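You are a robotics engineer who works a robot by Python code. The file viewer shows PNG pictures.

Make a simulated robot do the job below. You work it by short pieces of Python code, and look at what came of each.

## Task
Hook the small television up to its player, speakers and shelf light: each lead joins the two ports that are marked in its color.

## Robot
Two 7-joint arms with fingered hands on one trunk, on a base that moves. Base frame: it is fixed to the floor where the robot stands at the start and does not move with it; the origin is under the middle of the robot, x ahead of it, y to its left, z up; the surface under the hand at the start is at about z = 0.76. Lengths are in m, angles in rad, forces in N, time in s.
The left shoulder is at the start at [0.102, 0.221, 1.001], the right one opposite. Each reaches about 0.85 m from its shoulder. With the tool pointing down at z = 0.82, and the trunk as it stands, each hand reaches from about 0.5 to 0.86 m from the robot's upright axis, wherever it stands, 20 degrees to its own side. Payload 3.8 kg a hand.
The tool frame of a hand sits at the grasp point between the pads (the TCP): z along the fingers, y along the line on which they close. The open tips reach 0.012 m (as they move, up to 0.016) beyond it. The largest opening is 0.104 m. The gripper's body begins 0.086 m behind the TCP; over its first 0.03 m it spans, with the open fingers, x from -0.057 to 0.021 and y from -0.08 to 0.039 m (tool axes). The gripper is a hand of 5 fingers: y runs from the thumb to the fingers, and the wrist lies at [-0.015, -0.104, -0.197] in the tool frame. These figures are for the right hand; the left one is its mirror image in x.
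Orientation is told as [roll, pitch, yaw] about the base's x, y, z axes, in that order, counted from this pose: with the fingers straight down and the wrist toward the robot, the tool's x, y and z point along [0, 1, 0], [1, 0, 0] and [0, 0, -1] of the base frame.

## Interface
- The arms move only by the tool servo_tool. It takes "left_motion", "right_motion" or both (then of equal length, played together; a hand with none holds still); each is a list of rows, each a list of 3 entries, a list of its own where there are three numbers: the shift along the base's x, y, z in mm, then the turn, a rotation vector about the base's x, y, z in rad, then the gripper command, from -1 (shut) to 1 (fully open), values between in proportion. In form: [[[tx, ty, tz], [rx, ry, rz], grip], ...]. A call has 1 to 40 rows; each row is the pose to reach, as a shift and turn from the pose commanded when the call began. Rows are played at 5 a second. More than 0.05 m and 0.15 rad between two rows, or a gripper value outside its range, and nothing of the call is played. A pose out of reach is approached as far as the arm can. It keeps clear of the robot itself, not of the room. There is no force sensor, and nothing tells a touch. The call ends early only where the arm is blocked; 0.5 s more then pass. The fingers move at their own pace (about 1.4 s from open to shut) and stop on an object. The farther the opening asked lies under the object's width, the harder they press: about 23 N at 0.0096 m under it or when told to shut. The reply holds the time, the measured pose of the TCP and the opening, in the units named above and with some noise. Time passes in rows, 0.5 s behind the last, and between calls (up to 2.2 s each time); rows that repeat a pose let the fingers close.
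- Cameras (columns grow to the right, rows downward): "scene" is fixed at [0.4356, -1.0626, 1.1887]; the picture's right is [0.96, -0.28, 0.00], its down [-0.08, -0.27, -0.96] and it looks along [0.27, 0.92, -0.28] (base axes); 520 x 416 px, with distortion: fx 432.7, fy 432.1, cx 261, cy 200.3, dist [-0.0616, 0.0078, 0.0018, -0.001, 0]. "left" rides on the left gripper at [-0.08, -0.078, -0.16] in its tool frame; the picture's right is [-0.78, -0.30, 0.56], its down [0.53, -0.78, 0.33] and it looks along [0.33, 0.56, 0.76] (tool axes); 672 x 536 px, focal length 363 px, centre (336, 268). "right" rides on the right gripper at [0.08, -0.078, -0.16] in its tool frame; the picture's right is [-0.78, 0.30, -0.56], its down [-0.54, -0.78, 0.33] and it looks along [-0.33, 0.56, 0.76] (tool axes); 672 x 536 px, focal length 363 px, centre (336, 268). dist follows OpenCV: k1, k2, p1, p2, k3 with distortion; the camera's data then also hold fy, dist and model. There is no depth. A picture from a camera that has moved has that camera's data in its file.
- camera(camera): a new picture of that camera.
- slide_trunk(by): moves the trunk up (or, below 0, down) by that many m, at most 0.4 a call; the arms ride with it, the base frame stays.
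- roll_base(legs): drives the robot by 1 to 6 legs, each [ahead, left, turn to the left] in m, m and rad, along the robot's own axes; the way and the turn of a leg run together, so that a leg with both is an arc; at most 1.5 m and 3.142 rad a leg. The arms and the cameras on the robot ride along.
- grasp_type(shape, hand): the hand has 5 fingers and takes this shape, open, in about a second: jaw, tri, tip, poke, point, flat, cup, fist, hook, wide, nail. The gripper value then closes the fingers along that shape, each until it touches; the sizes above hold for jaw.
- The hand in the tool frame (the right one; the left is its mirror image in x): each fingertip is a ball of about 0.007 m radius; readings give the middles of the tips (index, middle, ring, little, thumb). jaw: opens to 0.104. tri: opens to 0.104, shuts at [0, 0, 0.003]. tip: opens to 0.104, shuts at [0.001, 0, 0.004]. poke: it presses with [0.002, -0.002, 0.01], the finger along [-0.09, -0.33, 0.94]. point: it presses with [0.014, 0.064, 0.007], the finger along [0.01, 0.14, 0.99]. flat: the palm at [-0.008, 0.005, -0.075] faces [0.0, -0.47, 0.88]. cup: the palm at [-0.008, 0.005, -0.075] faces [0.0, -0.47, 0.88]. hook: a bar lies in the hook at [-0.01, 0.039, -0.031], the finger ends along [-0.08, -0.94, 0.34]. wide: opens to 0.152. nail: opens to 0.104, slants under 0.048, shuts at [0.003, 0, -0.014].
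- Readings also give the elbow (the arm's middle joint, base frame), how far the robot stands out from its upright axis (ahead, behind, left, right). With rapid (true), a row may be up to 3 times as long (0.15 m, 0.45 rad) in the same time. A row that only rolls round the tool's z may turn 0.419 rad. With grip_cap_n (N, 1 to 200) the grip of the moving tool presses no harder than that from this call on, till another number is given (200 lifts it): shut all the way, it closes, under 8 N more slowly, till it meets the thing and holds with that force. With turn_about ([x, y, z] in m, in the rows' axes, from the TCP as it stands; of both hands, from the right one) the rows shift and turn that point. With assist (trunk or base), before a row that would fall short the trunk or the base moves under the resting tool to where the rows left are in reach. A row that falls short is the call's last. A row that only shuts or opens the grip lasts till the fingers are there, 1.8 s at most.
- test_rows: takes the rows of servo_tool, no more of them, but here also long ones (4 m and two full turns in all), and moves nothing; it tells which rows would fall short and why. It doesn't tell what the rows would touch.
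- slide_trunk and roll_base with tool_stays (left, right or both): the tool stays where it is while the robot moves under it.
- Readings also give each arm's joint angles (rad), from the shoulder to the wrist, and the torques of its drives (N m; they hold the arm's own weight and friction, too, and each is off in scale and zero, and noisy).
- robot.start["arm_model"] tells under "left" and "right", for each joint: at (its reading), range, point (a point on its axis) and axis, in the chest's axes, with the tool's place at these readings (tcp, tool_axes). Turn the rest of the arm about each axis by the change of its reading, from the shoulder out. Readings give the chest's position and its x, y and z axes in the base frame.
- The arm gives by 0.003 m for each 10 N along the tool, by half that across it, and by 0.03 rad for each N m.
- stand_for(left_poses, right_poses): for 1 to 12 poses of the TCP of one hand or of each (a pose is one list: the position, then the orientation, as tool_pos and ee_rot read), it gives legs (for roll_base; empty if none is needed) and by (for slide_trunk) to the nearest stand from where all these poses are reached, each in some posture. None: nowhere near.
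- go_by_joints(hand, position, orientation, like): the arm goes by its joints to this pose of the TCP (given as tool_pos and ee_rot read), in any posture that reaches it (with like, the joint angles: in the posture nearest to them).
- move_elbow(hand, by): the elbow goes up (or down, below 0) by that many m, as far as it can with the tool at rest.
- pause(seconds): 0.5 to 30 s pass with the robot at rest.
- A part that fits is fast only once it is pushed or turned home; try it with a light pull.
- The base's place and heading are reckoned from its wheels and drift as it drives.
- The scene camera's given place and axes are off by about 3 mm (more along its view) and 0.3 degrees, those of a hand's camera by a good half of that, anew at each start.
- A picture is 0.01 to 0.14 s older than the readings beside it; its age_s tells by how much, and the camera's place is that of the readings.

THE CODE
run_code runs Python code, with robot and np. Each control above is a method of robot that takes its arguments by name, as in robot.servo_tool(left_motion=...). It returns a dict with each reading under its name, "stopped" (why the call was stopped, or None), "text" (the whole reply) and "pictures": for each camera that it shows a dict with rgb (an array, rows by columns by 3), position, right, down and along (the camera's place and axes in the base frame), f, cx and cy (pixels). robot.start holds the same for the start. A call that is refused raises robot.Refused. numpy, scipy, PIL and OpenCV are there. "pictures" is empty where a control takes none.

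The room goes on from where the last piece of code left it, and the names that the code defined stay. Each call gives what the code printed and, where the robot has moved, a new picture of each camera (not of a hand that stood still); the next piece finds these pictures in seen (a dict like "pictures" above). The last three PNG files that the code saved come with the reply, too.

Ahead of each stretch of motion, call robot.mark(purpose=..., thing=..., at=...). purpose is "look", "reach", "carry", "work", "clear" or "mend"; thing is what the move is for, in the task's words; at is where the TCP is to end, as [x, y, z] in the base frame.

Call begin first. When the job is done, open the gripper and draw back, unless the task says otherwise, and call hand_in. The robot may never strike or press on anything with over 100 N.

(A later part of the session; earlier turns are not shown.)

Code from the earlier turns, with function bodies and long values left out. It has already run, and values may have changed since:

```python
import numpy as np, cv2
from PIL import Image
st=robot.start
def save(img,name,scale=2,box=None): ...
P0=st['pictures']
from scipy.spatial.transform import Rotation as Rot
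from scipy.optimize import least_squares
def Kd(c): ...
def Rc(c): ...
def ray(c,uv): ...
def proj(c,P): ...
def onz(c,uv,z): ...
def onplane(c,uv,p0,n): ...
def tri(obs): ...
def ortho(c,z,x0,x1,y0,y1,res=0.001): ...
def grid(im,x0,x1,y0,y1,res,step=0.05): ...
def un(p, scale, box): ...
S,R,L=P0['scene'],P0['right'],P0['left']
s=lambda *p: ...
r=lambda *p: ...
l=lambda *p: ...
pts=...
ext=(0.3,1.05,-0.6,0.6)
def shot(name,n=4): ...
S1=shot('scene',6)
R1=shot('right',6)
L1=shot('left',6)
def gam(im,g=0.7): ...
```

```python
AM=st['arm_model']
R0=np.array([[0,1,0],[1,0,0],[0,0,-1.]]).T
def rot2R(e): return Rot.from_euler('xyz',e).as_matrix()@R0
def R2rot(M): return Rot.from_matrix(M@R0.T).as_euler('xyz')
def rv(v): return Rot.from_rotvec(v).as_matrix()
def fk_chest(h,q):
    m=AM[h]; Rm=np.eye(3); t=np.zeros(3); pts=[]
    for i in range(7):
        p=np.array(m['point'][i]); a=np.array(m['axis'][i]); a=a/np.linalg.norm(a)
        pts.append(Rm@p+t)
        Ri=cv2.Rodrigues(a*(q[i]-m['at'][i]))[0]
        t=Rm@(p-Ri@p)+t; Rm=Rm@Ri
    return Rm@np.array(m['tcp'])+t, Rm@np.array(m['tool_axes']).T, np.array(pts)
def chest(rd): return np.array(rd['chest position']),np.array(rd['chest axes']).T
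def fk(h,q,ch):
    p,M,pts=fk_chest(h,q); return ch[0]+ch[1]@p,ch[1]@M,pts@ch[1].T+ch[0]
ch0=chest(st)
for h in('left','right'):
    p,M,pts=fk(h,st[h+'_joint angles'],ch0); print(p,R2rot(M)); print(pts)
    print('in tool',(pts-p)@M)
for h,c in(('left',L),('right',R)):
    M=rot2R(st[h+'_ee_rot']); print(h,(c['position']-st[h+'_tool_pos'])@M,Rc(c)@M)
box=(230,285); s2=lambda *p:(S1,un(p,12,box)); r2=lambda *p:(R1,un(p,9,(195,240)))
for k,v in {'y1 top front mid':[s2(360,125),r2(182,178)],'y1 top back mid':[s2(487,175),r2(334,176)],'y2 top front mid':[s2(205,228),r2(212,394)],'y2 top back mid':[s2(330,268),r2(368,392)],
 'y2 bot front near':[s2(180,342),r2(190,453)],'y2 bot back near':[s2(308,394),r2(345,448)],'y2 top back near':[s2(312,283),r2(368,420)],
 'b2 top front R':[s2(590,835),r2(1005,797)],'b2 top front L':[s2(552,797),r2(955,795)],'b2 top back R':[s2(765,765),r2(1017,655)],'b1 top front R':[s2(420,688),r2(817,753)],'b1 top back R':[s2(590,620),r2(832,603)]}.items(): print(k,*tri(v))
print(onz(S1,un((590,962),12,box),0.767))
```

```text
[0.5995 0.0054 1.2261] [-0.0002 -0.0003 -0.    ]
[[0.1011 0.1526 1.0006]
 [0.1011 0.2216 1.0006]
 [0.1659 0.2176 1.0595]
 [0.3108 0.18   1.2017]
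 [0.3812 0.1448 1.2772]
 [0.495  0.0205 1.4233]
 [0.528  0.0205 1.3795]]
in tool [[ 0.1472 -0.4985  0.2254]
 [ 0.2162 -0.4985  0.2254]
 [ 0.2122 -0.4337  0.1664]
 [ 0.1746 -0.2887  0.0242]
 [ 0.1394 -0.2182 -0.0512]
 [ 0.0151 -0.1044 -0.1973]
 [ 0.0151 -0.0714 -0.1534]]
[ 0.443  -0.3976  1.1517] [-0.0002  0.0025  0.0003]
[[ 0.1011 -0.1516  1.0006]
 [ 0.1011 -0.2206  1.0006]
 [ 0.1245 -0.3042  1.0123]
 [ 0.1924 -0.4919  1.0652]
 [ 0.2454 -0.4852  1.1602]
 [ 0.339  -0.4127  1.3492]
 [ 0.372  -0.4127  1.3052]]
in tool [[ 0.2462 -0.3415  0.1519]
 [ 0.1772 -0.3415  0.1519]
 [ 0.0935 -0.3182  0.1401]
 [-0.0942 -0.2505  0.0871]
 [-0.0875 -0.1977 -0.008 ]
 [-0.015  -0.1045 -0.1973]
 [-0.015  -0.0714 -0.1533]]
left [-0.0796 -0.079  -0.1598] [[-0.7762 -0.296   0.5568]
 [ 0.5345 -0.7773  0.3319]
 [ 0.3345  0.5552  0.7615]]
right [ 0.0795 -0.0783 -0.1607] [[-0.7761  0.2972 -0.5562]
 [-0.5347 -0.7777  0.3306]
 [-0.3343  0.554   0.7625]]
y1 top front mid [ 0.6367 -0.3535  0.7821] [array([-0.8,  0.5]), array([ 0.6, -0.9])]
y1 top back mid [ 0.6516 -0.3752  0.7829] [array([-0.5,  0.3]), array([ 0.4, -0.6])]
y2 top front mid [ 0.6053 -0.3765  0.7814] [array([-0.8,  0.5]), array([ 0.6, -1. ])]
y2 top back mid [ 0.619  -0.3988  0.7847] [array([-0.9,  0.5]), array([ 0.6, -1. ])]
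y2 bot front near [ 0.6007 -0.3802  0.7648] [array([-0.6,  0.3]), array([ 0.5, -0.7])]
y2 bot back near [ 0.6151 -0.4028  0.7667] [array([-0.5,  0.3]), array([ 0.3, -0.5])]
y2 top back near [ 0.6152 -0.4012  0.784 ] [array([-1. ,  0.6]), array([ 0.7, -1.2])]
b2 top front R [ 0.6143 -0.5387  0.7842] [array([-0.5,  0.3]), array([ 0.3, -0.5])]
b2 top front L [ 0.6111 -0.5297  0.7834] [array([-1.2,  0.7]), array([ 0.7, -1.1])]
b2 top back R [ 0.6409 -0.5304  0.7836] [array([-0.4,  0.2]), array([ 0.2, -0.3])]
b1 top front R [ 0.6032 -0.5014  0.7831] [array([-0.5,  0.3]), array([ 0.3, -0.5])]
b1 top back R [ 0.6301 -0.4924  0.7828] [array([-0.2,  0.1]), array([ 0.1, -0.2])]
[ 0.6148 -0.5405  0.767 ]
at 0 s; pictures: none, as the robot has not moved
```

```python
D=np.radians
def dvec(phi): return np.array([np.cos(D(phi)),np.sin(D(phi)),0])
Z=np.array([0,0,1.])
def toolR(h,phi,th,roll=0,fwd=1):
    d=dvec(phi); z=np.sin(D(th))*d-np.cos(D(th))*Z; i=(np.cos(D(th))*d+np.sin(D(th))*Z)*fwd
    x=i if h=='right' else -i
    M=np.array([x,np.cross(z,x),z]).T
    return rv(d*D(roll))@M
def ik(h,p,M,ch,q0,w=0.002,qref=None):
    rg=np.array(AM[h]['range']); q0=np.clip(q0,rg[:,0]+1e-3,rg[:,1]-1e-3)
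    qr=q0 if qref is None else qref
    def f(q):
        a,b,_=fk(h,q,ch); return np.r_[a-p,0.3*cv2.Rodrigues(b@M.T)[0].ravel(),w*(q-qr)]
    r=least_squares(f,q0,bounds=(rg[:,0],rg[:,1]),max_nfev=60)
    return r.x,np.linalg.norm(r.fun[:3]),np.linalg.norm(r.fun[3:6])/0.3
def chs(dx,dy,da=0,dz=0): 
    A=rv([0,0,da]); return (A@ch0[0]+[dx,dy,dz],A@ch0[1])
def track(h,poses,ch,q,n=8,verbose=True):
    p0,M0,_=fk(h,q,ch)
    for name,p,M in poses:
        w=Rot.from_matrix(M@M0.T).as_rotvec(); worst=0
        for t in np.linspace(0,1,n+1)[1:]:
            q,e,er=ik(h,p0+(np.array(p)-p0)*t,rv(w*t)@M0,ch,q); worst=max(worst,e)
        if verbose: print('%-8s'%name,np.round(q,2),'err %.4f %.3f worst %.4f'%(e,er,worst),'elbow',np.round(fk(h,q,ch)[2][3],2))
        p0,M0=np.array(p),M
    return q
ql=np.array(st['left_joint angles']); qr=np.array(st['right_joint angles'])
TH=32
Lp=[('g1',[0.54,0.04,0.776],toolR('left',-75,TH)),('spkL',[0.755,0.35,0.805],toolR('left',3,TH)),('g2',[0.50,0.03,0.776],toolR('left',-75,TH)),('tvG',[0.777,0.008,0.805],toolR('left',3,TH))]
for b in[(0,0),(0.08,0),(0.08,-0.1),(0.08,-0.2)]:
    print(b); track('left',Lp,chs(*b),ql)
print(robot.stand_for(left_poses=[list(p)+list(R2rot(M)) for n,p,M in Lp])['text'])
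Rp=[('mid',[0.53,-0.313,0.9],toolR('right',3,TH)),('r1',[0.53,-0.313,0.776],toolR('right',-77,TH)),('tvR',[0.787,-0.2,0.805],toolR('right',3,TH)),('r2',[0.49,-0.324,0.776],toolR('right',-77,TH)),('spkR',[0.795,-0.563,0.805],toolR('right',3,TH))]
for b in[(0,0),(0.08,0),(0.08,-0.1),(0.08,-0.2),(0.08,-0.1,0,0.15)]:
    print(b); track('right',Rp,chs(*b),qr)
print(robot.stand_for(right_poses=[list(p)+list(R2rot(M)) for n,p,M in Rp])['text'])
```

```text
(0, 0)
g1       [ 1.68  0.92 -1.56  2.23 -2.52  1.1  -1.17] err 0.0000 0.000 worst 0.0000 elbow [0.3  0.44 0.96]
spkL     [ 1.86  0.68 -1.61  1.21 -2.41  1.5  -0.73] err 0.0000 0.000 worst 0.0000 elbow [0.35 0.38 0.99]
g2       [ 1.81  0.92 -1.72  2.35 -2.56  1.15 -1.01] err 0.0000 0.000 worst 0.0000 elbow [0.3  0.44 0.98]
tvG      [ 1.83 -0.4  -1.57  0.22 -2.44  1.53 -0.68] err 0.0190 0.046 worst 0.0190 elbow [0.36 0.08 0.98]
(0.08, 0)
g1       [ 1.67  1.   -1.62  2.5  -2.63  1.24 -1.02] err 0.0000 0.000 worst 0.0000 elbow [0.36 0.45 0.96]
spkL     [ 1.82  0.92 -1.57  1.65 -2.44  1.66 -0.61] err 0.0000 0.000 worst 0.0000 elbow [0.38 0.44 0.98]
g2       [ 1.9   0.88 -1.84  2.51 -2.6   1.27 -0.84] err 0.0220 0.029 worst 0.0220 elbow [0.39 0.43 0.99]
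tvG      [ 1.85 -0.11 -1.61  0.9  -2.35  1.86 -0.4 ] err 0.0000 0.000 worst 0.0000 elbow [0.47 0.16 0.98]
(0.08, -0.1)
g1       [ 1.7   1.42 -1.64  2.51 -2.48  0.9  -1.3 ] err 0.0106 0.018 worst 0.0106 elbow [0.25 0.41 0.98]
spkL     [ 1.81  1.09 -1.55  1.58 -2.44  1.48 -0.77] err 0.0000 0.000 worst 0.0000 elbow [0.34 0.37 0.99]
g2       [ 2.14  1.38 -2.1   2.51 -2.46  0.84 -1.24] err 0.0410 0.071 worst 0.0410 elbow [0.26 0.4  1.  ]
tvG      [ 2.02  0.22 -1.85  1.27 -2.12  1.75 -0.3 ] err 0.0000 0.000 worst 0.0250 elbow [0.47 0.16 1.03]
(0.08, -0.2)
g1       [ 1.73  1.79 -1.67  2.48 -2.21  0.63 -1.72] err 0.0000 0.000 worst 0.0000 elbow [0.15 0.31 1.  ]
spkL     [ 1.84  1.19 -1.6   1.4  -2.39  1.26 -0.94] err 0.0000 0.000 worst 0.0000 elbow [0.32 0.28 0.99]
g2       [ 1.83  1.87 -1.8   2.51 -2.12  0.61 -1.85] err 0.0212 0.046 worst 0.0212 elbow [0.12 0.31 1.  ]
tvG      [ 1.94  0.52 -1.73  1.46 -2.29  1.75 -0.41] err 0.0000 0.000 worst 0.0162 elbow [0.45 0.14 1.01]
legs: [[0.15, -0.225, 0.0], [0.0, 0.0, -0.262]]
by: 0.1
(0, 0)
mid      [ 1.88  1.22 -1.35  2.29  0.87 -1.98  2.54] err 0.0000 0.000 worst 0.0000 elbow [ 0.23 -0.49  1.  ]
r1       [ 1.75 -0.02 -2.57  0.03  1.95 -2.01  3.  ] err 0.1082 0.085 worst 0.1082 elbow [ 0.39 -0.2   0.93]
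tvR      [ 1.86 -0.2  -2.53  0.03  1.73 -1.27  2.11] err 0.0304 0.069 worst 0.0844 elbow [ 0.38 -0.14  0.97]
r2       [ 1.72  0.01 -2.57  0.03  1.95 -2.01  3.  ] err 0.1405 0.107 worst 0.1405 elbow [ 0.38 -0.21  0.92]
spkR     [ 1.89  0.44 -2.4   0.12  1.85 -0.8   1.59] err 0.0000 0.000 worst 0.1055 elbow [ 0.37 -0.33  0.97]
(0.08, 0)
mid      [ 2.23  1.37 -1.64  2.51  1.05 -2.01  2.66] err 0.0109 0.026 worst 0.0109 elbow [ 0.27 -0.5   1.03]
r1       [ 2.05  0.24 -2.57  0.64  2.06 -2.01  3.  ] err 0.1491 0.356 worst 0.1491 elbow [ 0.47 -0.28  1.02]
tvR      [ 2.39  0.31 -2.4   1.48  1.33 -1.3   2.85] err 0.0000 0.000 worst 0.1228 elbow [ 0.44 -0.29  1.12]
r2       [ 2.24  0.43 -2.57  0.99  2.04 -2.01  3.  ] err 0.1514 0.476 worst 0.1514 elbow [ 0.45 -0.33  1.07]
spkR     [ 1.88  1.08 -1.65  1.17  0.83 -1.09  2.03] err 0.0000 0.000 worst 0.1082 elbow [ 0.34 -0.46  0.99]
(0.08, -0.1)
mid      [ 2.44  0.99 -1.82  2.49  1.29 -2.01  3.  ] err 0.0105 0.038 worst 0.0105 elbow [ 0.34 -0.55  1.09]
r1       [ 1.69 -0.16 -2.57  0.03  2.   -2.01  3.  ] err 0.1896 0.231 worst 0.1896 elbow [ 0.46 -0.26  0.92]
tvR      [ 2.45 -0.09 -2.56  1.29  1.69 -1.22  2.88] err 0.0000 0.000 worst 0.1612 elbow [ 0.44 -0.28  1.13]
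r2       [ 2.16  0.16 -2.57  0.85  2.2  -2.01  3.  ] err 0.1716 0.537 worst 0.1716 elbow [ 0.47 -0.35  1.05]
spkR     [ 2.08  1.   -1.93  1.4   0.86 -1.22  2.31] err 0.0000 0.000 worst 0.1406 elbow [ 0.36 -0.55  1.02]
(0.08, -0.2)
mid      [ 2.38  0.67 -1.72  2.25  1.41 -2.01  3.  ] err 0.0401 0.151 worst 0.0401 elbow [ 0.4  -0.58  1.11]
r1       [ 2.97 -0.36 -2.57  1.67  2.85 -1.63  3.  ] err 0.0989 0.820 worst 0.0989 elbow [ 0.33 -0.3   1.22]
tvR      [ 2.32 -0.36 -2.57  0.94  1.85 -1.33  2.79] err 0.0000 0.000 worst 0.1197 elbow [ 0.44 -0.3   1.09]
r2       [ 1.67 -0.32 -2.57  0.03  2.05 -2.01  3.  ] err 0.2181 0.390 worst 0.2181 elbow [ 0.44 -0.31  0.91]
spkR     [ 1.88  0.08 -2.44  0.03  1.76 -1.23  1.84] err 0.0887 0.199 worst 0.1876 elbow [ 0.47 -0.42  0.97]
(0.08, -0.1, 0, 0.15)
mid      [ 1.59  1.04 -1.63  2.47  0.59 -2.01  3.  ] err 0.0138 0.055 worst 0.0256 elbow [ 0.35 -0.56  1.1 ]
r1       [ 0.48 -0.4   0.02  1.54 -1.14 -2.01  2.82] err 0.0522 0.159 worst 0.0675 elbow [ 0.25 -0.21  0.89]
tvR      [ 0.92 -0.33 -0.23  1.08 -0.92 -1.46  2.04] err 0.0000 0.000 worst 0.0371 elbow [ 0.36 -0.22  0.94]
r2       [ 0.3  -0.4  -0.03  1.75 -1.17 -2.01  2.77] err 0.0470 0.164 worst 0.0470 elbow [ 0.2  -0.21  0.88]
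spkR     [ 0.89  0.19  0.19  1.2  -0.46 -1.13  1.52] err 0.0000 0.000 worst 0.0193 elbow [ 0.36 -0.38  0.92]
legs: [[0.075, -0.075, 0.0]]
by: -0.1
at 0 s; pictures: scene
```

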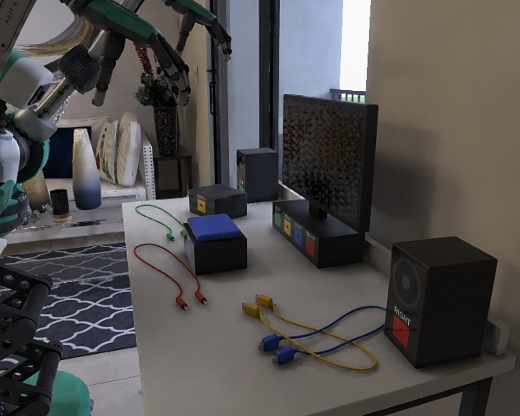

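```python
robot.mark(purpose='reach',thing='green lead',at=[0.54,0.04,0.776])
rd=robot.grasp_type(shape='tip',hand='left')
print(rd['text'])
```

```text
clock: 0.9
left_tool_pos: [0.6012, 0.0048, 1.2263]
left_ee_rot: [-0.001, 0.001, 0.0]
left_width: 0.1031
left_shape: tip
left_fingertips: [[-0.0011, 0.0583, 0.0042], [0.0084, -0.0032, -0.0426], [0.025, -0.0073, -0.052], [0.0367, -0.0084, -0.0557], [0.0001, -0.0596, 0.0024]]
left_joint angles: [2.639, -0.045, -1.304, 0.569, -1.744, 1.789, -2.532]
left_joint torques: [13.18, 2.93, 3.2, -1.43, -0.4, -0.64, 0.03]
left_elbow: [0.3122, 0.1786, 1.2009]
right_tool_pos: [0.4452, -0.3976, 1.1527]
right_ee_rot: [0.0, -0.001, 0.0]
right_width: 0.1034
right_shape: jaw
right_fingertips: [[0.0056, 0.0578, 0.0033], [-0.0111, 0.0594, 0.0033], [-0.0283, 0.0588, 0.0], [-0.0427, 0.0574, -0.019], [-0.0009, -0.0588, 0.0016]]
right_joint angles: [2.365, 1.267, -0.962, 1.656, 1.552, -2.011, 0.368]
right_joint torques: [7.04, -4.6, 6.24, -0.34, -0.19, 0.74, -0.11]
right_elbow: [0.1931, -0.4903, 1.0649]
trunk travel left (down, up): [-0.1, 0.356]
robot x, y, heading: [-0.0013, -0.0045, 0.003]
stands out: [0.667, 0.316, 0.294, 0.56]
chest position: [0.0635, 0.0004, 1.0133]
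chest axes: [[0.9459, 0.0, -0.3245], [0.0, 1.0, 0.0001], [0.3245, -0.0001, 0.9459]]
at 1 s; pictures: scene
```

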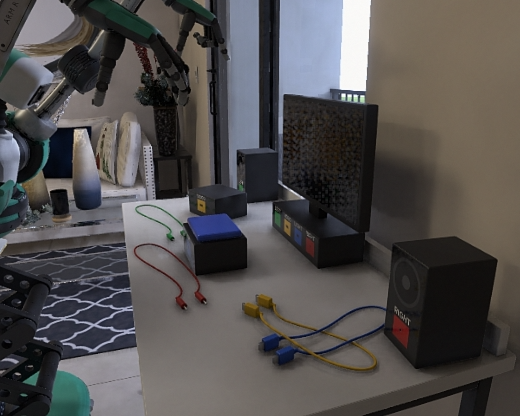

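```python
L2=shot('left',4); S2=shot('scene',4)
print(L2['position'],L1['position'])
save(gam(L2['rgb']),'a.png',2)
save(gam(S2['rgb']),'b.png',6,(100,0,260,120))
save(gam(S2['rgb']),'c.png',8,(175,135,295,235))
```

```text
[ 0.5224 -0.0747  1.3863] [ 0.5225 -0.0746  1.3862]
at 1 s; pictures: a.png, b.png, c.png
```

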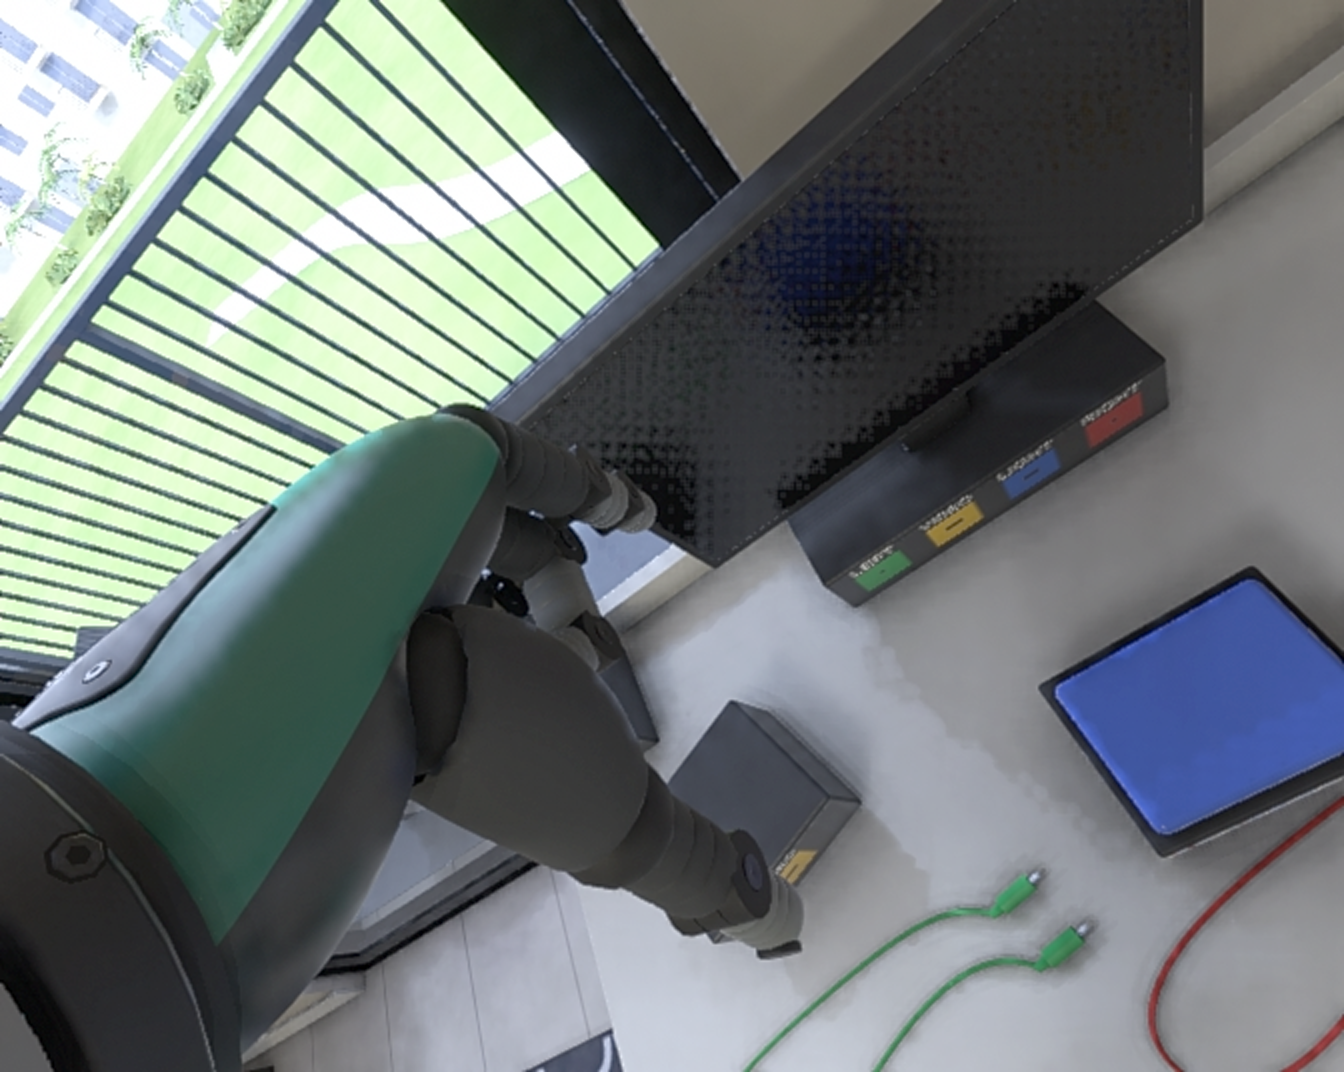

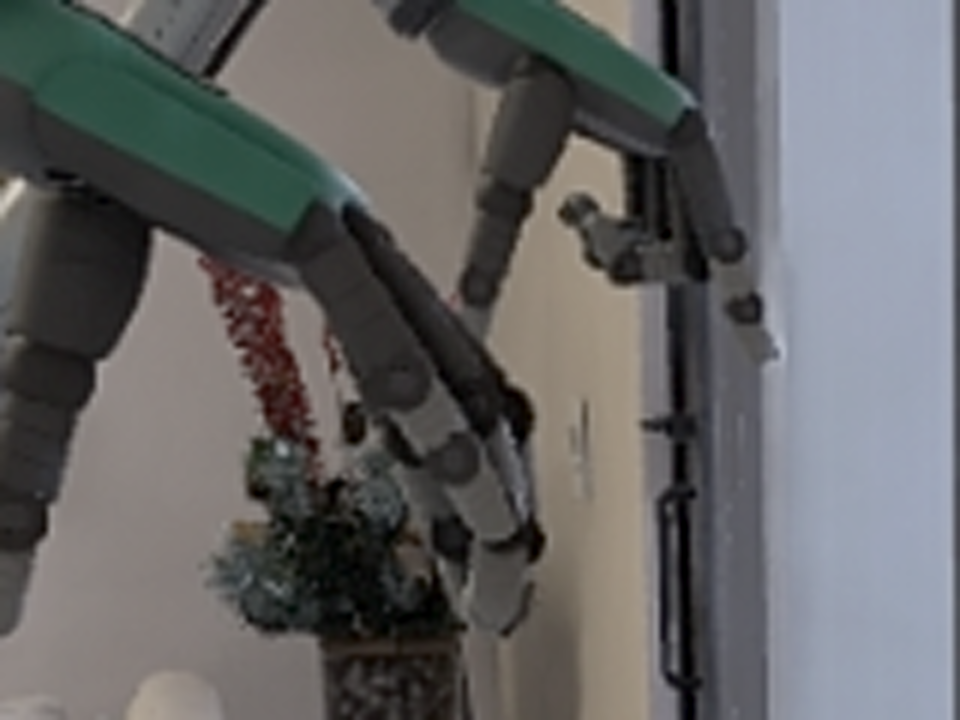

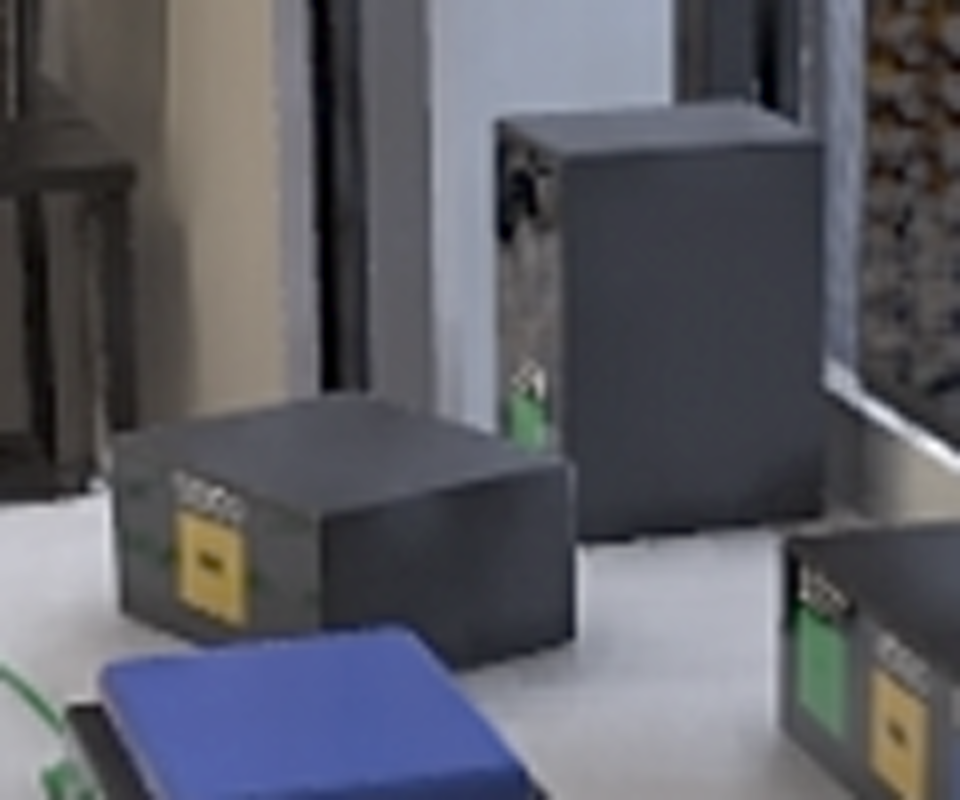

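```python
ZT=0.765
def topview(c,z,cx,cy,half=0.05,res=0.0001,step=0.01,g=0.7):
    ext=(cx-half,cx+half,cy-half,cy+half)
    return grid(gam(ortho(c,z,*ext,res),g),*ext,res,step)
Image.fromarray(topview(L2,ZT+0.0065,0.52,0.04)).save('a.png')
def pose(rd,h): return np.array(rd[h+'_tool_pos']),rot2R(rd[h+'_ee_rot'])
CAM={'left':(np.array([-0.08,-0.078,-0.16]),Rc(L)@rot2R(st['left_ee_rot'])),'right':(np.array([0.08,-0.078,-0.16]),Rc(R)@rot2R(st['right_ee_rot']))}
def vcam(h,p,M):
    A=CAM[h][1]@M.T
    return dict(position=np.array(p)+M@CAM[h][0],right=A[0],down=A[1],along=A[2],f=363.,cx=336.,cy=268.)
def yawR(psi,up=0): # fingers down, yaw psi, pitched towards tool +y by up
    M=rv(Z*D(psi))@R0
    return rv(-M[:,0]*D(up))@M
for psi,up,p in[(70,15,[0.66,-0.20,0.90]),(70,25,[0.66,-0.18,0.92]),(60,25,[0.66,-0.2,0.92])]:
    M=yawR(psi,up); c=vcam('right',p,M); print(psi,up,'z',M[:,2],'cam',c['position'])
    print(proj(c,[[0.58,0.05,0.88],[0.79,0.008,0.802],[0.775,0.345,0.802],[0.54,0.04,0.77],[0.79,-0.06,0.80]]).round())
    track('right',[('view',p,M)],ch0,qr)
TH=35
track('left',[('g1',[0.54,0.04,0.776],toolR('left',-75,TH)),('spkL',[0.755,0.35,0.805],toolR('left',3,TH,-25)),('g2',[0.50,0.03,0.776],toolR('left',-75,TH)),('tvG',[0.777,0.008,0.805],toolR('left',3,TH,-25))],ch0,ql)
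print(toolR('left',3,TH,-25)@np.array([0.015,-0.104,-0.197]))
```

```text
70 15 z [ 0.0885  0.2432 -0.9659] cam [ 0.5449 -0.2824  1.0344]
[[203.  53.]
 [344. 230.]
 [310.  81.]
 [113. 135.]
 [352. 277.]]
view     [ 1.72  0.85 -1.09  1.24  2.04 -1.27 -0.9 ] err 0.0000 0.000 worst 0.0000 elbow [ 0.31 -0.42  0.98]
70 25 z [ 0.1445  0.3971 -0.9063] cam [ 0.5375 -0.2826  1.032 ]
[[172. 119.]
 [315. 280.]
 [273. 142.]
 [ 77. 198.]
 [326. 326.]]
view     [ 1.67  0.88 -1.04  1.29  2.17 -1.16 -0.95] err 0.0000 0.000 worst 0.0000 elbow [ 0.3  -0.43  0.97]
60 25 z [ 0.2113  0.366  -0.9063] cam [ 0.5216 -0.2798  1.032 ]
[[119.  89.]
 [285. 248.]
 [223. 104.]
 [ 21. 181.]
 [301. 292.]]
view     [ 1.66  1.   -1.07  1.44  2.11 -1.   -0.79] err 0.0000 0.000 worst 0.0000 elbow [ 0.28 -0.45  0.97]
g1       [ 1.64  0.95 -1.54  2.24 -2.56  1.05 -1.15] err 0.0000 0.000 worst 0.0000 elbow [0.29 0.44 0.95]
spkL     [ 1.76  0.83 -1.39  1.25 -2.16  1.32 -0.73] err 0.0000 0.000 worst 0.0000 elbow [0.32 0.42 0.98]
g2       [ 1.66  0.96 -1.59  2.36 -2.62  1.13 -1.04] err 0.0000 0.000 worst 0.0000 elbow [0.29 0.44 0.95]
tvG      [ 1.79 -0.09 -1.34  0.65 -2.37  1.48 -0.46] err 0.0000 0.000 worst 0.0000 elbow [0.39 0.17 0.98]
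[-0.1236 -0.0362  0.1824]
at 1 s; pictures: a.png
```

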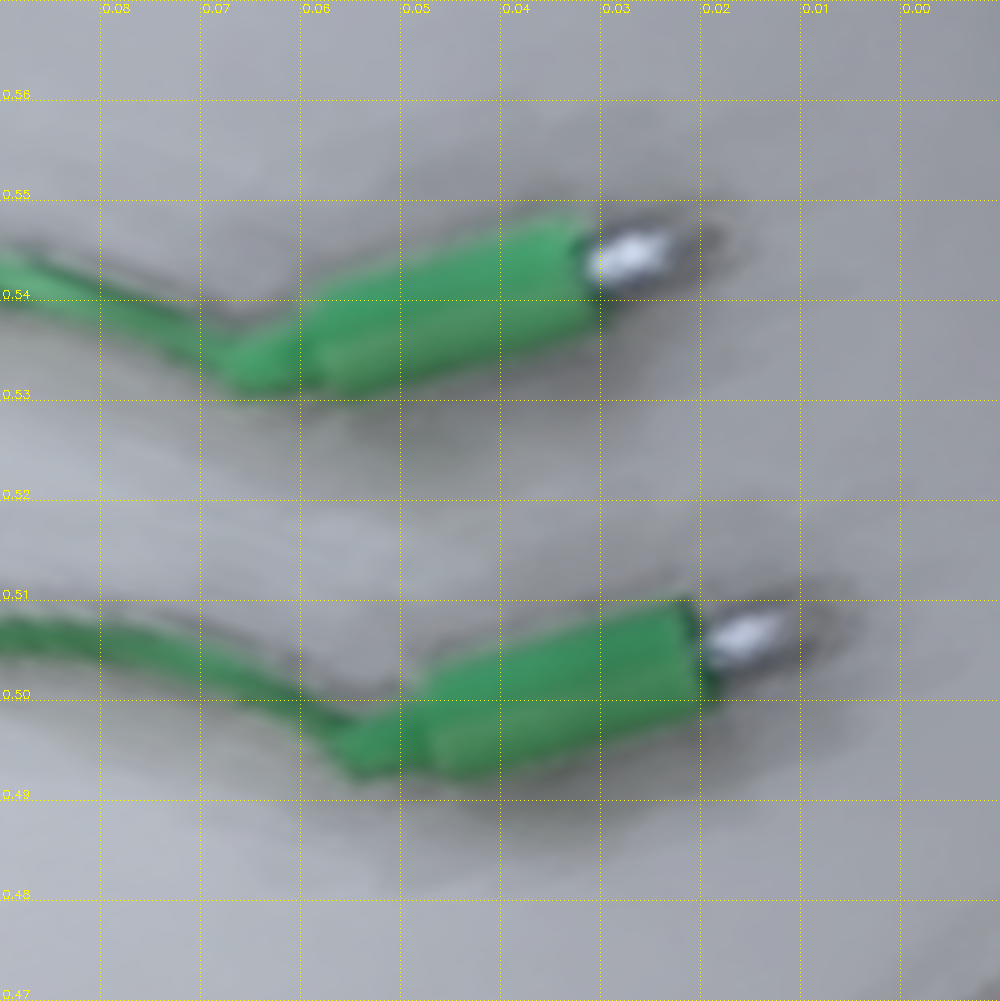

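```python
from scipy.interpolate import PchipInterpolator
LOG=[]
cur=rd
GR={'left':1.0,'right':1.0}
def w2g(w): return float(np.clip(2*w/0.104-1,-1,1))
def plan(h,wps,vmax=0.04,wmax=0.12,n=None,nmin=2):
    # wps: list of (p,M,grip); smooth path from the present pose
    p0,M0=pose(cur,h)
    Ps=[p0]+[np.array(w[0],float) for w in wps]; Ms=[M0]
    for w in wps: Ms.append(Ms[-1] if w[1] is None else w[1])
    G=[GR[h]]
    for w in wps: G.append(G[-1] if w[2] is None else w[2])
    Ws=[Rot.from_matrix(Ms[i+1]@Ms[i].T).as_rotvec() for i in range(len(wps))]
    dl=np.array([max(np.linalg.norm(Ps[i+1]-Ps[i])/vmax,np.linalg.norm(Ws[i])/wmax,1e-3) for i in range(len(wps))])
    s=np.r_[0,np.cumsum(dl)]
    fp=PchipInterpolator(s,np.array(Ps)) if len(Ps)>2 else (lambda t:Ps[0]+(Ps[1]-Ps[0])*t/s[-1])
    N=n or max(nmin,int(np.ceil(s[-1]))+2)
    while True:
        v=np.minimum(1,np.minimum(np.arange(1,N+1),np.arange(N,0,-1))/2.5); ts=np.cumsum(v)/v.sum()*s[-1]
        rows=[];ok=True;pp=p0;Mp=M0
        for t in ts:
            i=min(np.searchsorted(s,t,side='right')-1,len(wps)-1); u=(t-s[i])/dl[i]
            p=np.array(fp(min(t,s[-1]))); M=rv(Ws[i]*u)@Ms[i]
            if np.linalg.norm(p-pp)>0.049 or np.linalg.norm(Rot.from_matrix(M@Mp.T).as_rotvec())>0.147: ok=False
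            pp,Mp=p,M
            rows.append([[float(a) for a in (p-p0)*1000],[float(a) for a in Rot.from_matrix(M@M0.T).as_rotvec()],float(np.clip(G[i]+(G[i+1]-G[i])*u,-1,1))])
        if ok: return rows
        N+=1
def brief(r,hs=('left','right')):
    print('t',r['clock'],'stopped',r['stopped'])
    for h in hs:
        print(h,np.array(r[h+'_tool_pos']),np.array(r[h+'_ee_rot']),'w',r[h+'_width'],'q',np.round(r[h+'_joint angles'],2),'tau',np.array(r[h+'_joint torques']))
def run(left=None,right=None,**kw):
    global cur
    a={}
    if left is not None: a['left_motion']=left
    if right is not None: a['right_motion']=right
    r=robot.servo_tool(**a,**kw); cur=r; LOG.append(r)
    if left is not None: GR['left']=left[-1][2]
    if right is not None: GR['right']=right[-1][2]
    brief(r,[h for h,m in(('left',left),('right',right)) if m is not None])
    extra=[l for l in r['text'].split('\n') if not any(l.startswith(k) for k in('left_','right_','clock','trunk travel','robot x','stands out','chest '))]
    if extra: print(extra)
    return r
def both(lw,rw,**kw):
    n=max(len(plan('left',lw,**kw)),len(plan('right',rw,**kw)))
    while True:
        a=plan('left',lw,n=n,**kw); b=plan('right',rw,n=n,**kw)
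        if len(a)==len(b): return a,b
        n=max(len(a),len(b))
TH=35
Mg=toolR('left',-74.5,TH); g1=np.array([0.5392,0.0445,ZT+0.006])
a,b=both([(g1+[0,0,0.05]-0.012*dvec(-74.5),Mg,w2g(0.027))],[([0.62,-0.28,1.0],yawR(50,14),None),([0.66,-0.22,0.92],yawR(75,20),None)])
print(len(a)); print(robot.test_rows(left_motion=a,right_motion=b)['text'])
```

```text
14
every row is in reach
left fingertips at the last pose, as now bent (base frame): [[0.591, 0.069, 0.82], [0.523, 0.086, 0.852], [0.514, 0.103, 0.85], [0.51, 0.114, 0.845], [0.478, 0.039, 0.82]]
right fingertips at the last pose, as now bent (base frame): [[0.667, -0.165, 0.937], [0.684, -0.168, 0.936], [0.7, -0.174, 0.94], [0.712, -0.186, 0.957], [0.644, -0.273, 0.898]]
at 1 s; pictures: scene
```

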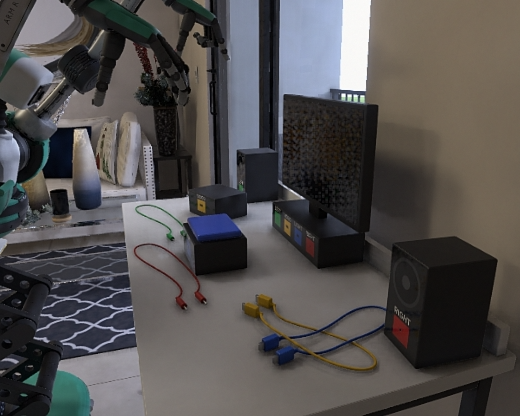

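```python
robot.mark(purpose='reach',thing='green lead',at=[0.539,0.0445,0.774])
r=run(a,b)
print(cur['left_fingertips'],cur['chest position'],cur['chest axes'])
L3=shot('left');R3=shot('right');S3=shot('scene')
Image.fromarray(topview(L3,ZT+0.006,0.52,0.04)).save('a.png')
```

```text
t 4.2 stopped None
left [0.5333 0.0566 0.8212] [-0.607  0.002  0.269] w 0.0281 q [ 1.75  1.02 -1.5   2.31 -2.4   1.1  -1.2 ] tau [ 9.93  0.19  7.9   0.08 -0.73 -0.36 -0.01]
right [ 0.6591 -0.22    0.9184] [ 0.001 -0.349  1.312] w 0.104 q [ 1.72  0.83 -1.01  1.12  2.13 -1.39 -1.04] tau [15.31  1.7   8.6   2.4   0.98  0.61 -0.05]
["left joints allow a turn about the tool's z of: [0.873, -5.061]", "right joints allow a turn about the tool's z of: [3.491, -0.698]"]
[[-0.0009, 0.0189, 0.0025], [0.009, -0.0035, -0.0482], [0.0247, -0.007, -0.0557], [0.0367, -0.0081, -0.0617], [0.0005, -0.0193, 0.0021]] [0.0651, -0.0009, 1.0122] [[0.9449, 0.0, -0.3275], [0.0, 1.0, 0.0], [0.3275, 0.0, 0.9449]]
at 4 s; pictures: scene, right, left, a.png
```

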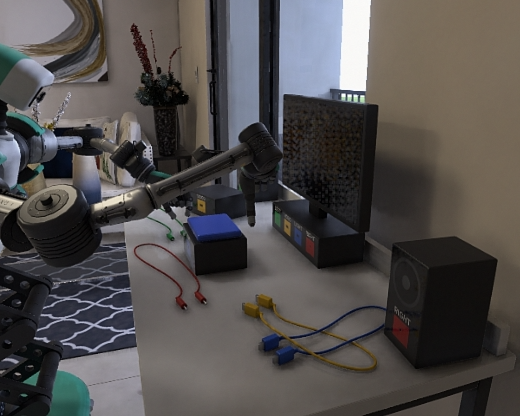

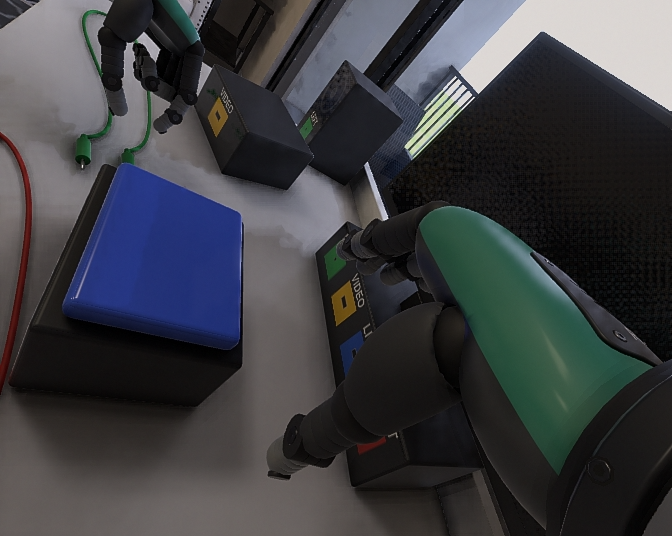

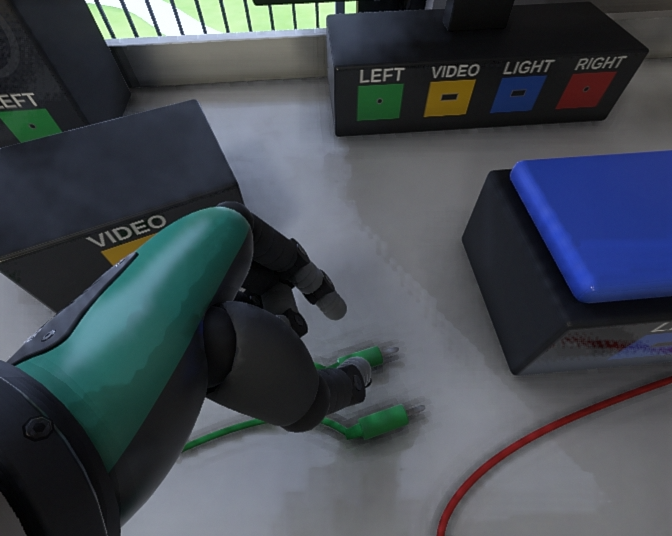

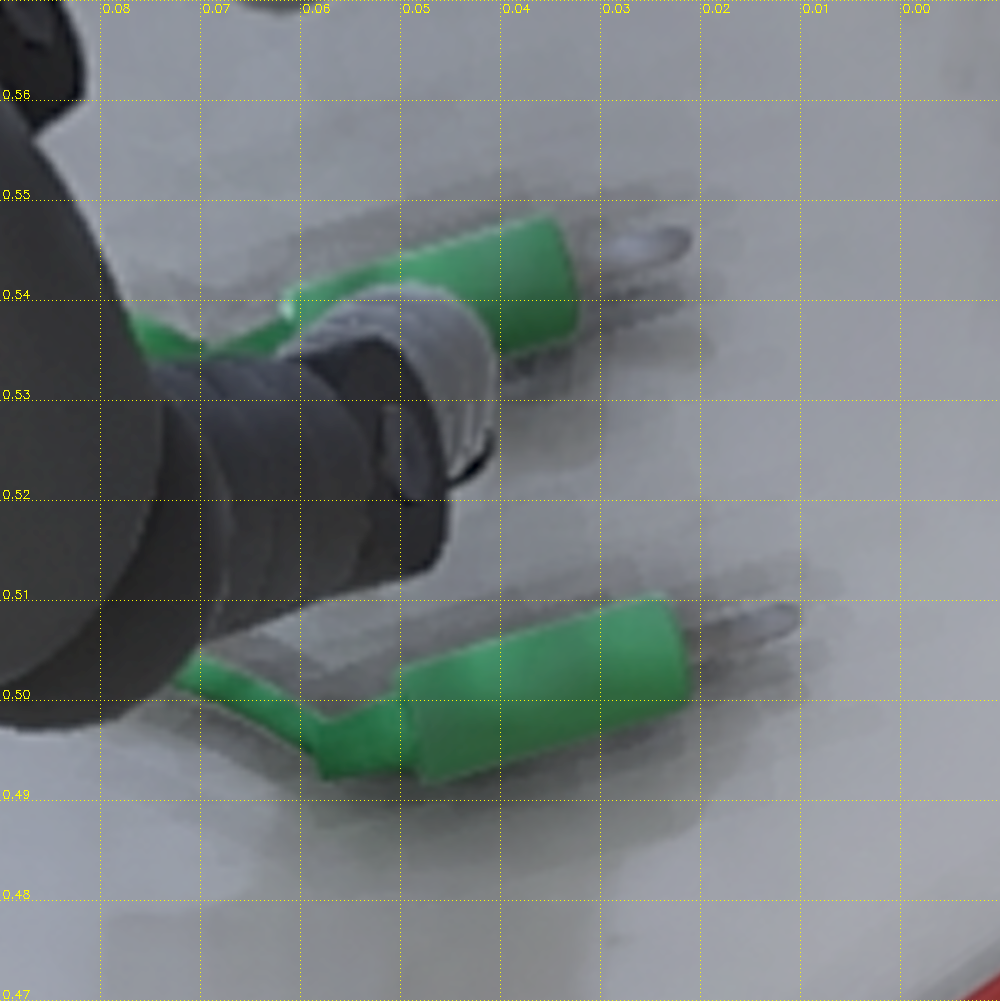

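```python
save(gam(L3['rgb']),'a.png',9,(345,60,490,130))
save(gam(L3['rgb']),'b.png',9,(485,55,630,125))
save(gam(R3['rgb']),'c.png',6,(60,0,240,190))
```

```text
at 4 s; pictures: a.png, b.png, c.png
```

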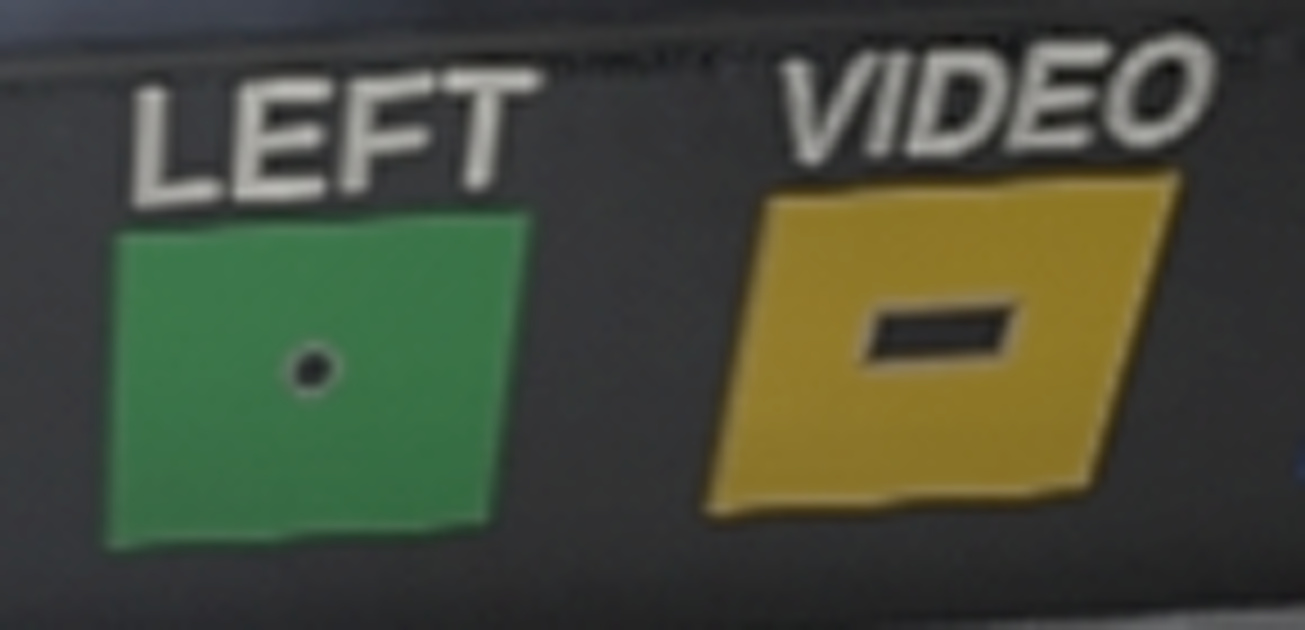

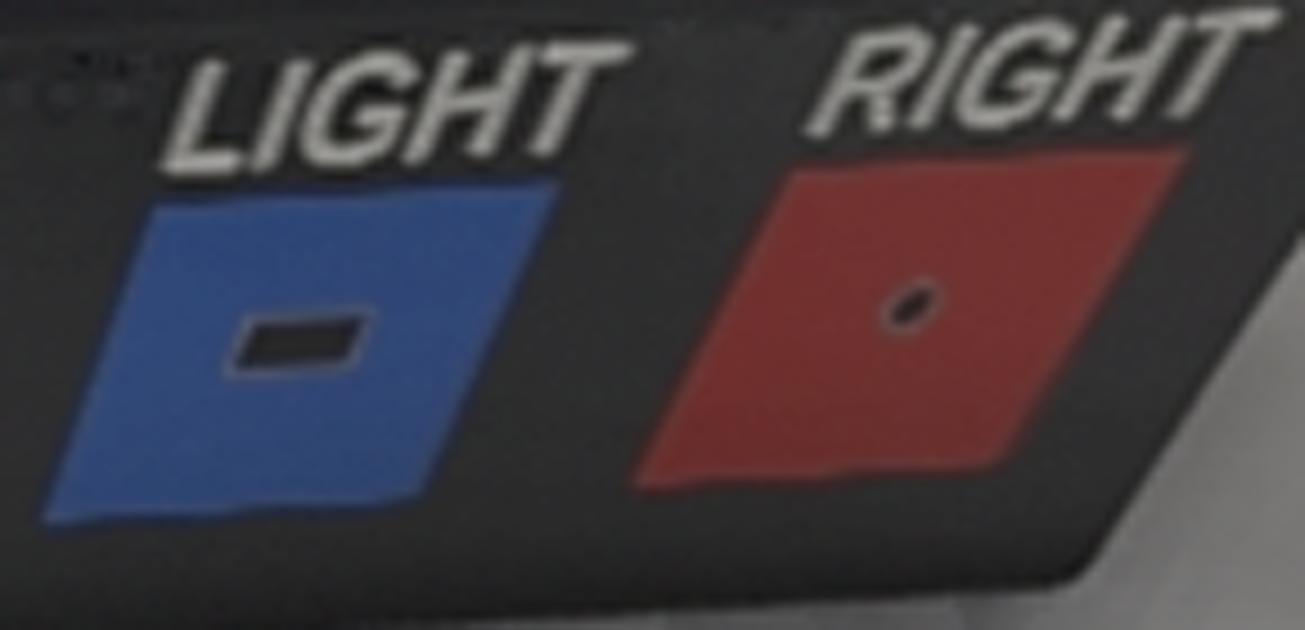

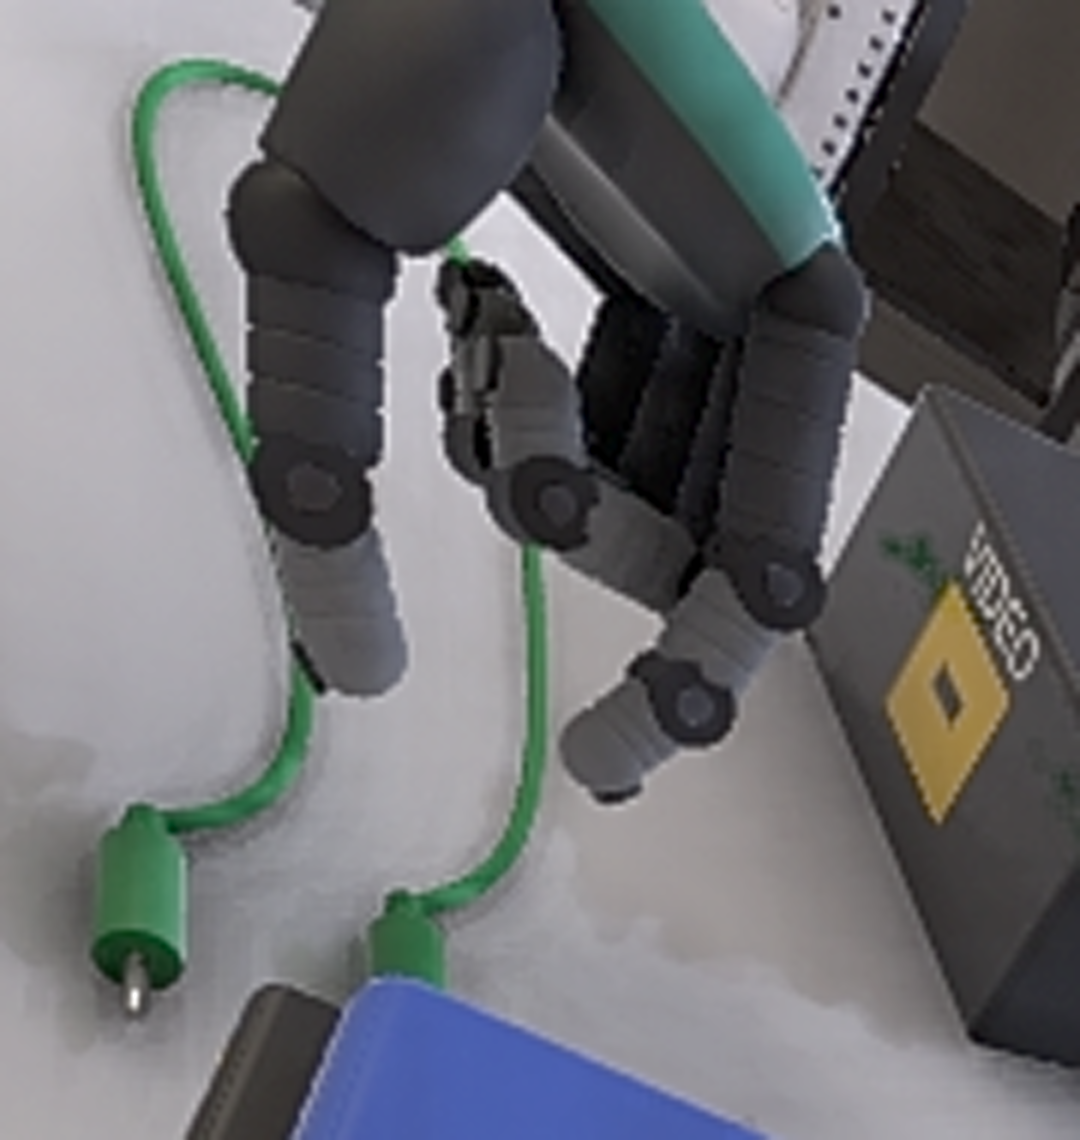

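```python
from scipy.ndimage import map_coordinates, gaussian_filter
CAL={k:np.zeros(6) for k in('left','right','scene')}
def cal(c,name=None,C=None):
    name=name or c['name']; d=(C or CAL)[name]; A=Rc(c); A2=rv(d[3:])@A
    o={k:v for k,v in c.items() if k!='rd'}; o['position']=np.array(c['position'])+A.T@d[:3]+np.array(c.get('off',np.zeros(3))); o['right'],o['down'],o['along']=A2; o['name']=name
    return o
_shot=shot
def shot(name,n=4):
    c=_shot(name,n); c['name']=name; del c['rd']; c['cur']=cur; return c
for c,n in((L1,'left'),(L2,'left'),(L3,'left'),(R1,'right'),(R3,'right'),(S1,'scene'),(S2,'scene'),(S3,'scene')): c['name']=n
def samp(img,uv):
    return np.stack([map_coordinates(img[...,k].astype(float),[uv[...,1],uv[...,0]],order=3,mode='nearest') for k in range(3)],-1)
def edge_pts(img,a,b,rng=3.0,n=None,t0=0.12,t1=0.88):
    a=np.array(a,float);b=np.array(b,float); Ln=np.linalg.norm(b-a); n=n or max(5,int(Ln*0.8))
    t=(b-a)/Ln; nn=np.array([-t[1],t[0]]); ss=np.arange(-rng,rng+.01,0.1)
    base=a+np.linspace(t0,t1,n)[:,None]*(b-a)
    v=samp(img,base[:,None,:]+ss[None,:,None]*nn)
    dcol=np.median(v[:,-5:].mean(1)-v[:,:5].mean(1),0); dcol/=np.linalg.norm(dcol)+1e-9
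    g=np.gradient(v@dcol,axis=1); out=[];wt=[]
    for i in range(n):
        j=np.argmax(g[i]); lo,hi=max(0,j-12),min(len(ss),j+13); w=np.clip(g[i,lo:hi]-0.4*g[i,j],0,None)
        out.append(base[i]+nn*(w@ss[lo:hi])/(w.sum()+1e-9)); wt.append(g[i,j])
    return np.array(out),np.array(wt)
def fitline(P):
    vx,vy,x0,y0=cv2.fitLine(P.astype(np.float32),cv2.DIST_HUBER,0.3,0.001,0.001).ravel()
    l=np.array([-vy,vx,vy*x0-vx*y0],float); return l,np.median(np.abs(P@l[:2]+l[2]))
def quad(img,q,it=3):
    q=np.array(q,float)
    for k in range(it):
        ls=[fitline(edge_pts(img,q[i],q[(i+1)%4],rng=3.0 if k==0 else 2.0)[0]) for i in range(4)]
        q=np.array([(lambda x:x[:2]/x[2])(np.cross(ls[i-1][0],ls[i][0])) for i in range(4)])
    return q,max(l[1] for l in ls)
def qcenter(q):
    h=np.c_[q,np.ones(4)]; x=np.cross(np.cross(h[0],h[2]),np.cross(h[1],h[3])); return x[:2]/x[2]
SQ=[0.044,0.040]
def sqc(p,phi,wh=None):
    wh=SQ if wh is None else wh; u=dvec(phi+90); return np.array([p+a*u*wh[0]/2+b*Z*wh[1]/2 for a,b in((1,1),(-1,1),(-1,-1),(1,-1))])
PORT={'tvG':[np.array([0.7923,0.0084,0.8022]),2.7],'tvY':[np.array([0.7955,-0.0613,0.8024]),2.7],'tvB':[np.array([0.7989,-0.131,0.8024]),2.7],'tvR':[np.array([0.8019,-0.2007,0.8023]),2.7],
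'player':[np.array([0.6084,0.1842,0.803]),24],'spkL':[np.array([0.775,0.345,0.802]),2.7],'spkR':[np.array([0.812,-0.563,0.802]),2.7],'light':[np.array([0.534,-0.128,0.802]),2.7]}
def colormask(img,col):
    h=cv2.cvtColor(img,cv2.COLOR_RGB2HSV).astype(int); H,Sa,V=h[...,0],h[...,1],h[...,2]
    m={'G':(H>50)&(H<85),'Y':(H>14)&(H<32),'B':(H>100)&(H<125),'R':(H<8)|(H>170)}[col]
    return m&(Sa>95)&(V>25)
PCOL={'tvG':'G','tvY':'Y','tvB':'B','tvR':'R','player':'Y','spkL':'G','spkR':'R','light':'B'}
def findsq(c,k,recenter=True):
    cc=cal(c); q=proj(cc,sqc(*PORT[k]))
    if recenter:
        m=colormask(c['rgb'],PCOL[k]).astype(np.uint8); n,lab,stt,cen=cv2.connectedComponentsWithStats(m)
        d=np.linalg.norm(cen-q.mean(0),axis=1)+1e3*(stt[:,4]<30); d[0]=1e9; j=np.argmin(d); q=q+cen[j]-q.mean(0)
    return quad(c['rgb'],q)
OBS=[]
for c,ks in((L2,['tvG','tvY','tvB','tvR']),(R1,['tvG','tvY','tvB','tvR']),(S1,['tvG','tvY','tvB','tvR','player','spkR']),(L3,['tvG','tvY','tvB','tvR']),(R3,['player','tvY'])):
    for k in ks:
        q,e=findsq(c,k); OBS.append((c,k,q)); print(c['name'],k,round(e,2),(q-proj(c,sqc(*PORT[k]))).round(1).ravel())
```

```text
left tvG 0.48 [ 0.7  1.1 -2.9  0.5  0.9 -0.1 -0.1  0.5]
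left tvY 0.12 [ 0.7  1.2  0.   1.5 -0.3  0.7  0.1  0.5]
left tvB 0.26 [ 0.3  0.8 -0.8 -0.2 -0.5  0.8 -0.4  0.9]
left tvR 0.31 [ 0.2  0.7 -0.8 -0.7 -0.6  0.7 -0.5  0.7]
right tvG 0.55 [ 1.3 -1.   1.5  4.5  1.3  0.9  1.2  0.8]
right tvY 0.23 [1.4 3.2 0.2 2.3 0.  0.4 1.2 1. ]
right tvB 0.26 [0.9 1.3 0.3 0.3 0.2 0.6 1.  1.1]
right tvR 0.21 [1.2 1.  0.4 0.5 0.3 0.6 0.9 0.8]
scene tvG 0.59 [ -78.5 -207.8  -78.7 -209.   -82.5 -215.8  -83.5 -214.1]
scene tvY 0.08 [ 0.2  0.7  0.1  0.6 -0.1 -0.9  0.2 -1.1]
scene tvB 0.08 [ 0.3 -0.6  0.1 -0.6 -0.3 -0.8 -0.1 -1.2]
scene tvR 0.12 [-0.  -0.6 -0.2 -2.5  0.4 -0.8  0.3 -0.6]
scene player 0.05 [ 0.2  0.3 -0.2  0.1 -0.3 -1.1  0.  -1.2]
scene spkR 0.4 [-2.  -1.4 -3.9 -3.1 -3.9 -1.8 -1.4 -1.9]
left tvG 0.29 [-3.3  2.  -4.1  3.5 -3.4  1.7 -2.9  1.1]
left tvY 0.19 [-3.9  1.5 -3.9  1.8 -3.7  1.8 -3.5  1.3]
left tvB 0.32 [-4.4  2.1 -4.2  1.7 -3.9  1.7 -3.8  1.4]
left tvR 0.39 [-4.5  1.4 -4.2  1.2 -4.7  1.4 -4.1  1.2]
right player 0.8 [-0.3 -1.7 -1.6 -0.1 -1.4 -0.2 -1.2 -0.4]
right tvY 0.22 [-3.5  3.4 -3.8  3.7 -1.7  1.9 -1.7  1.8]
at 4 s; pictures: none, as the robot has not moved
```

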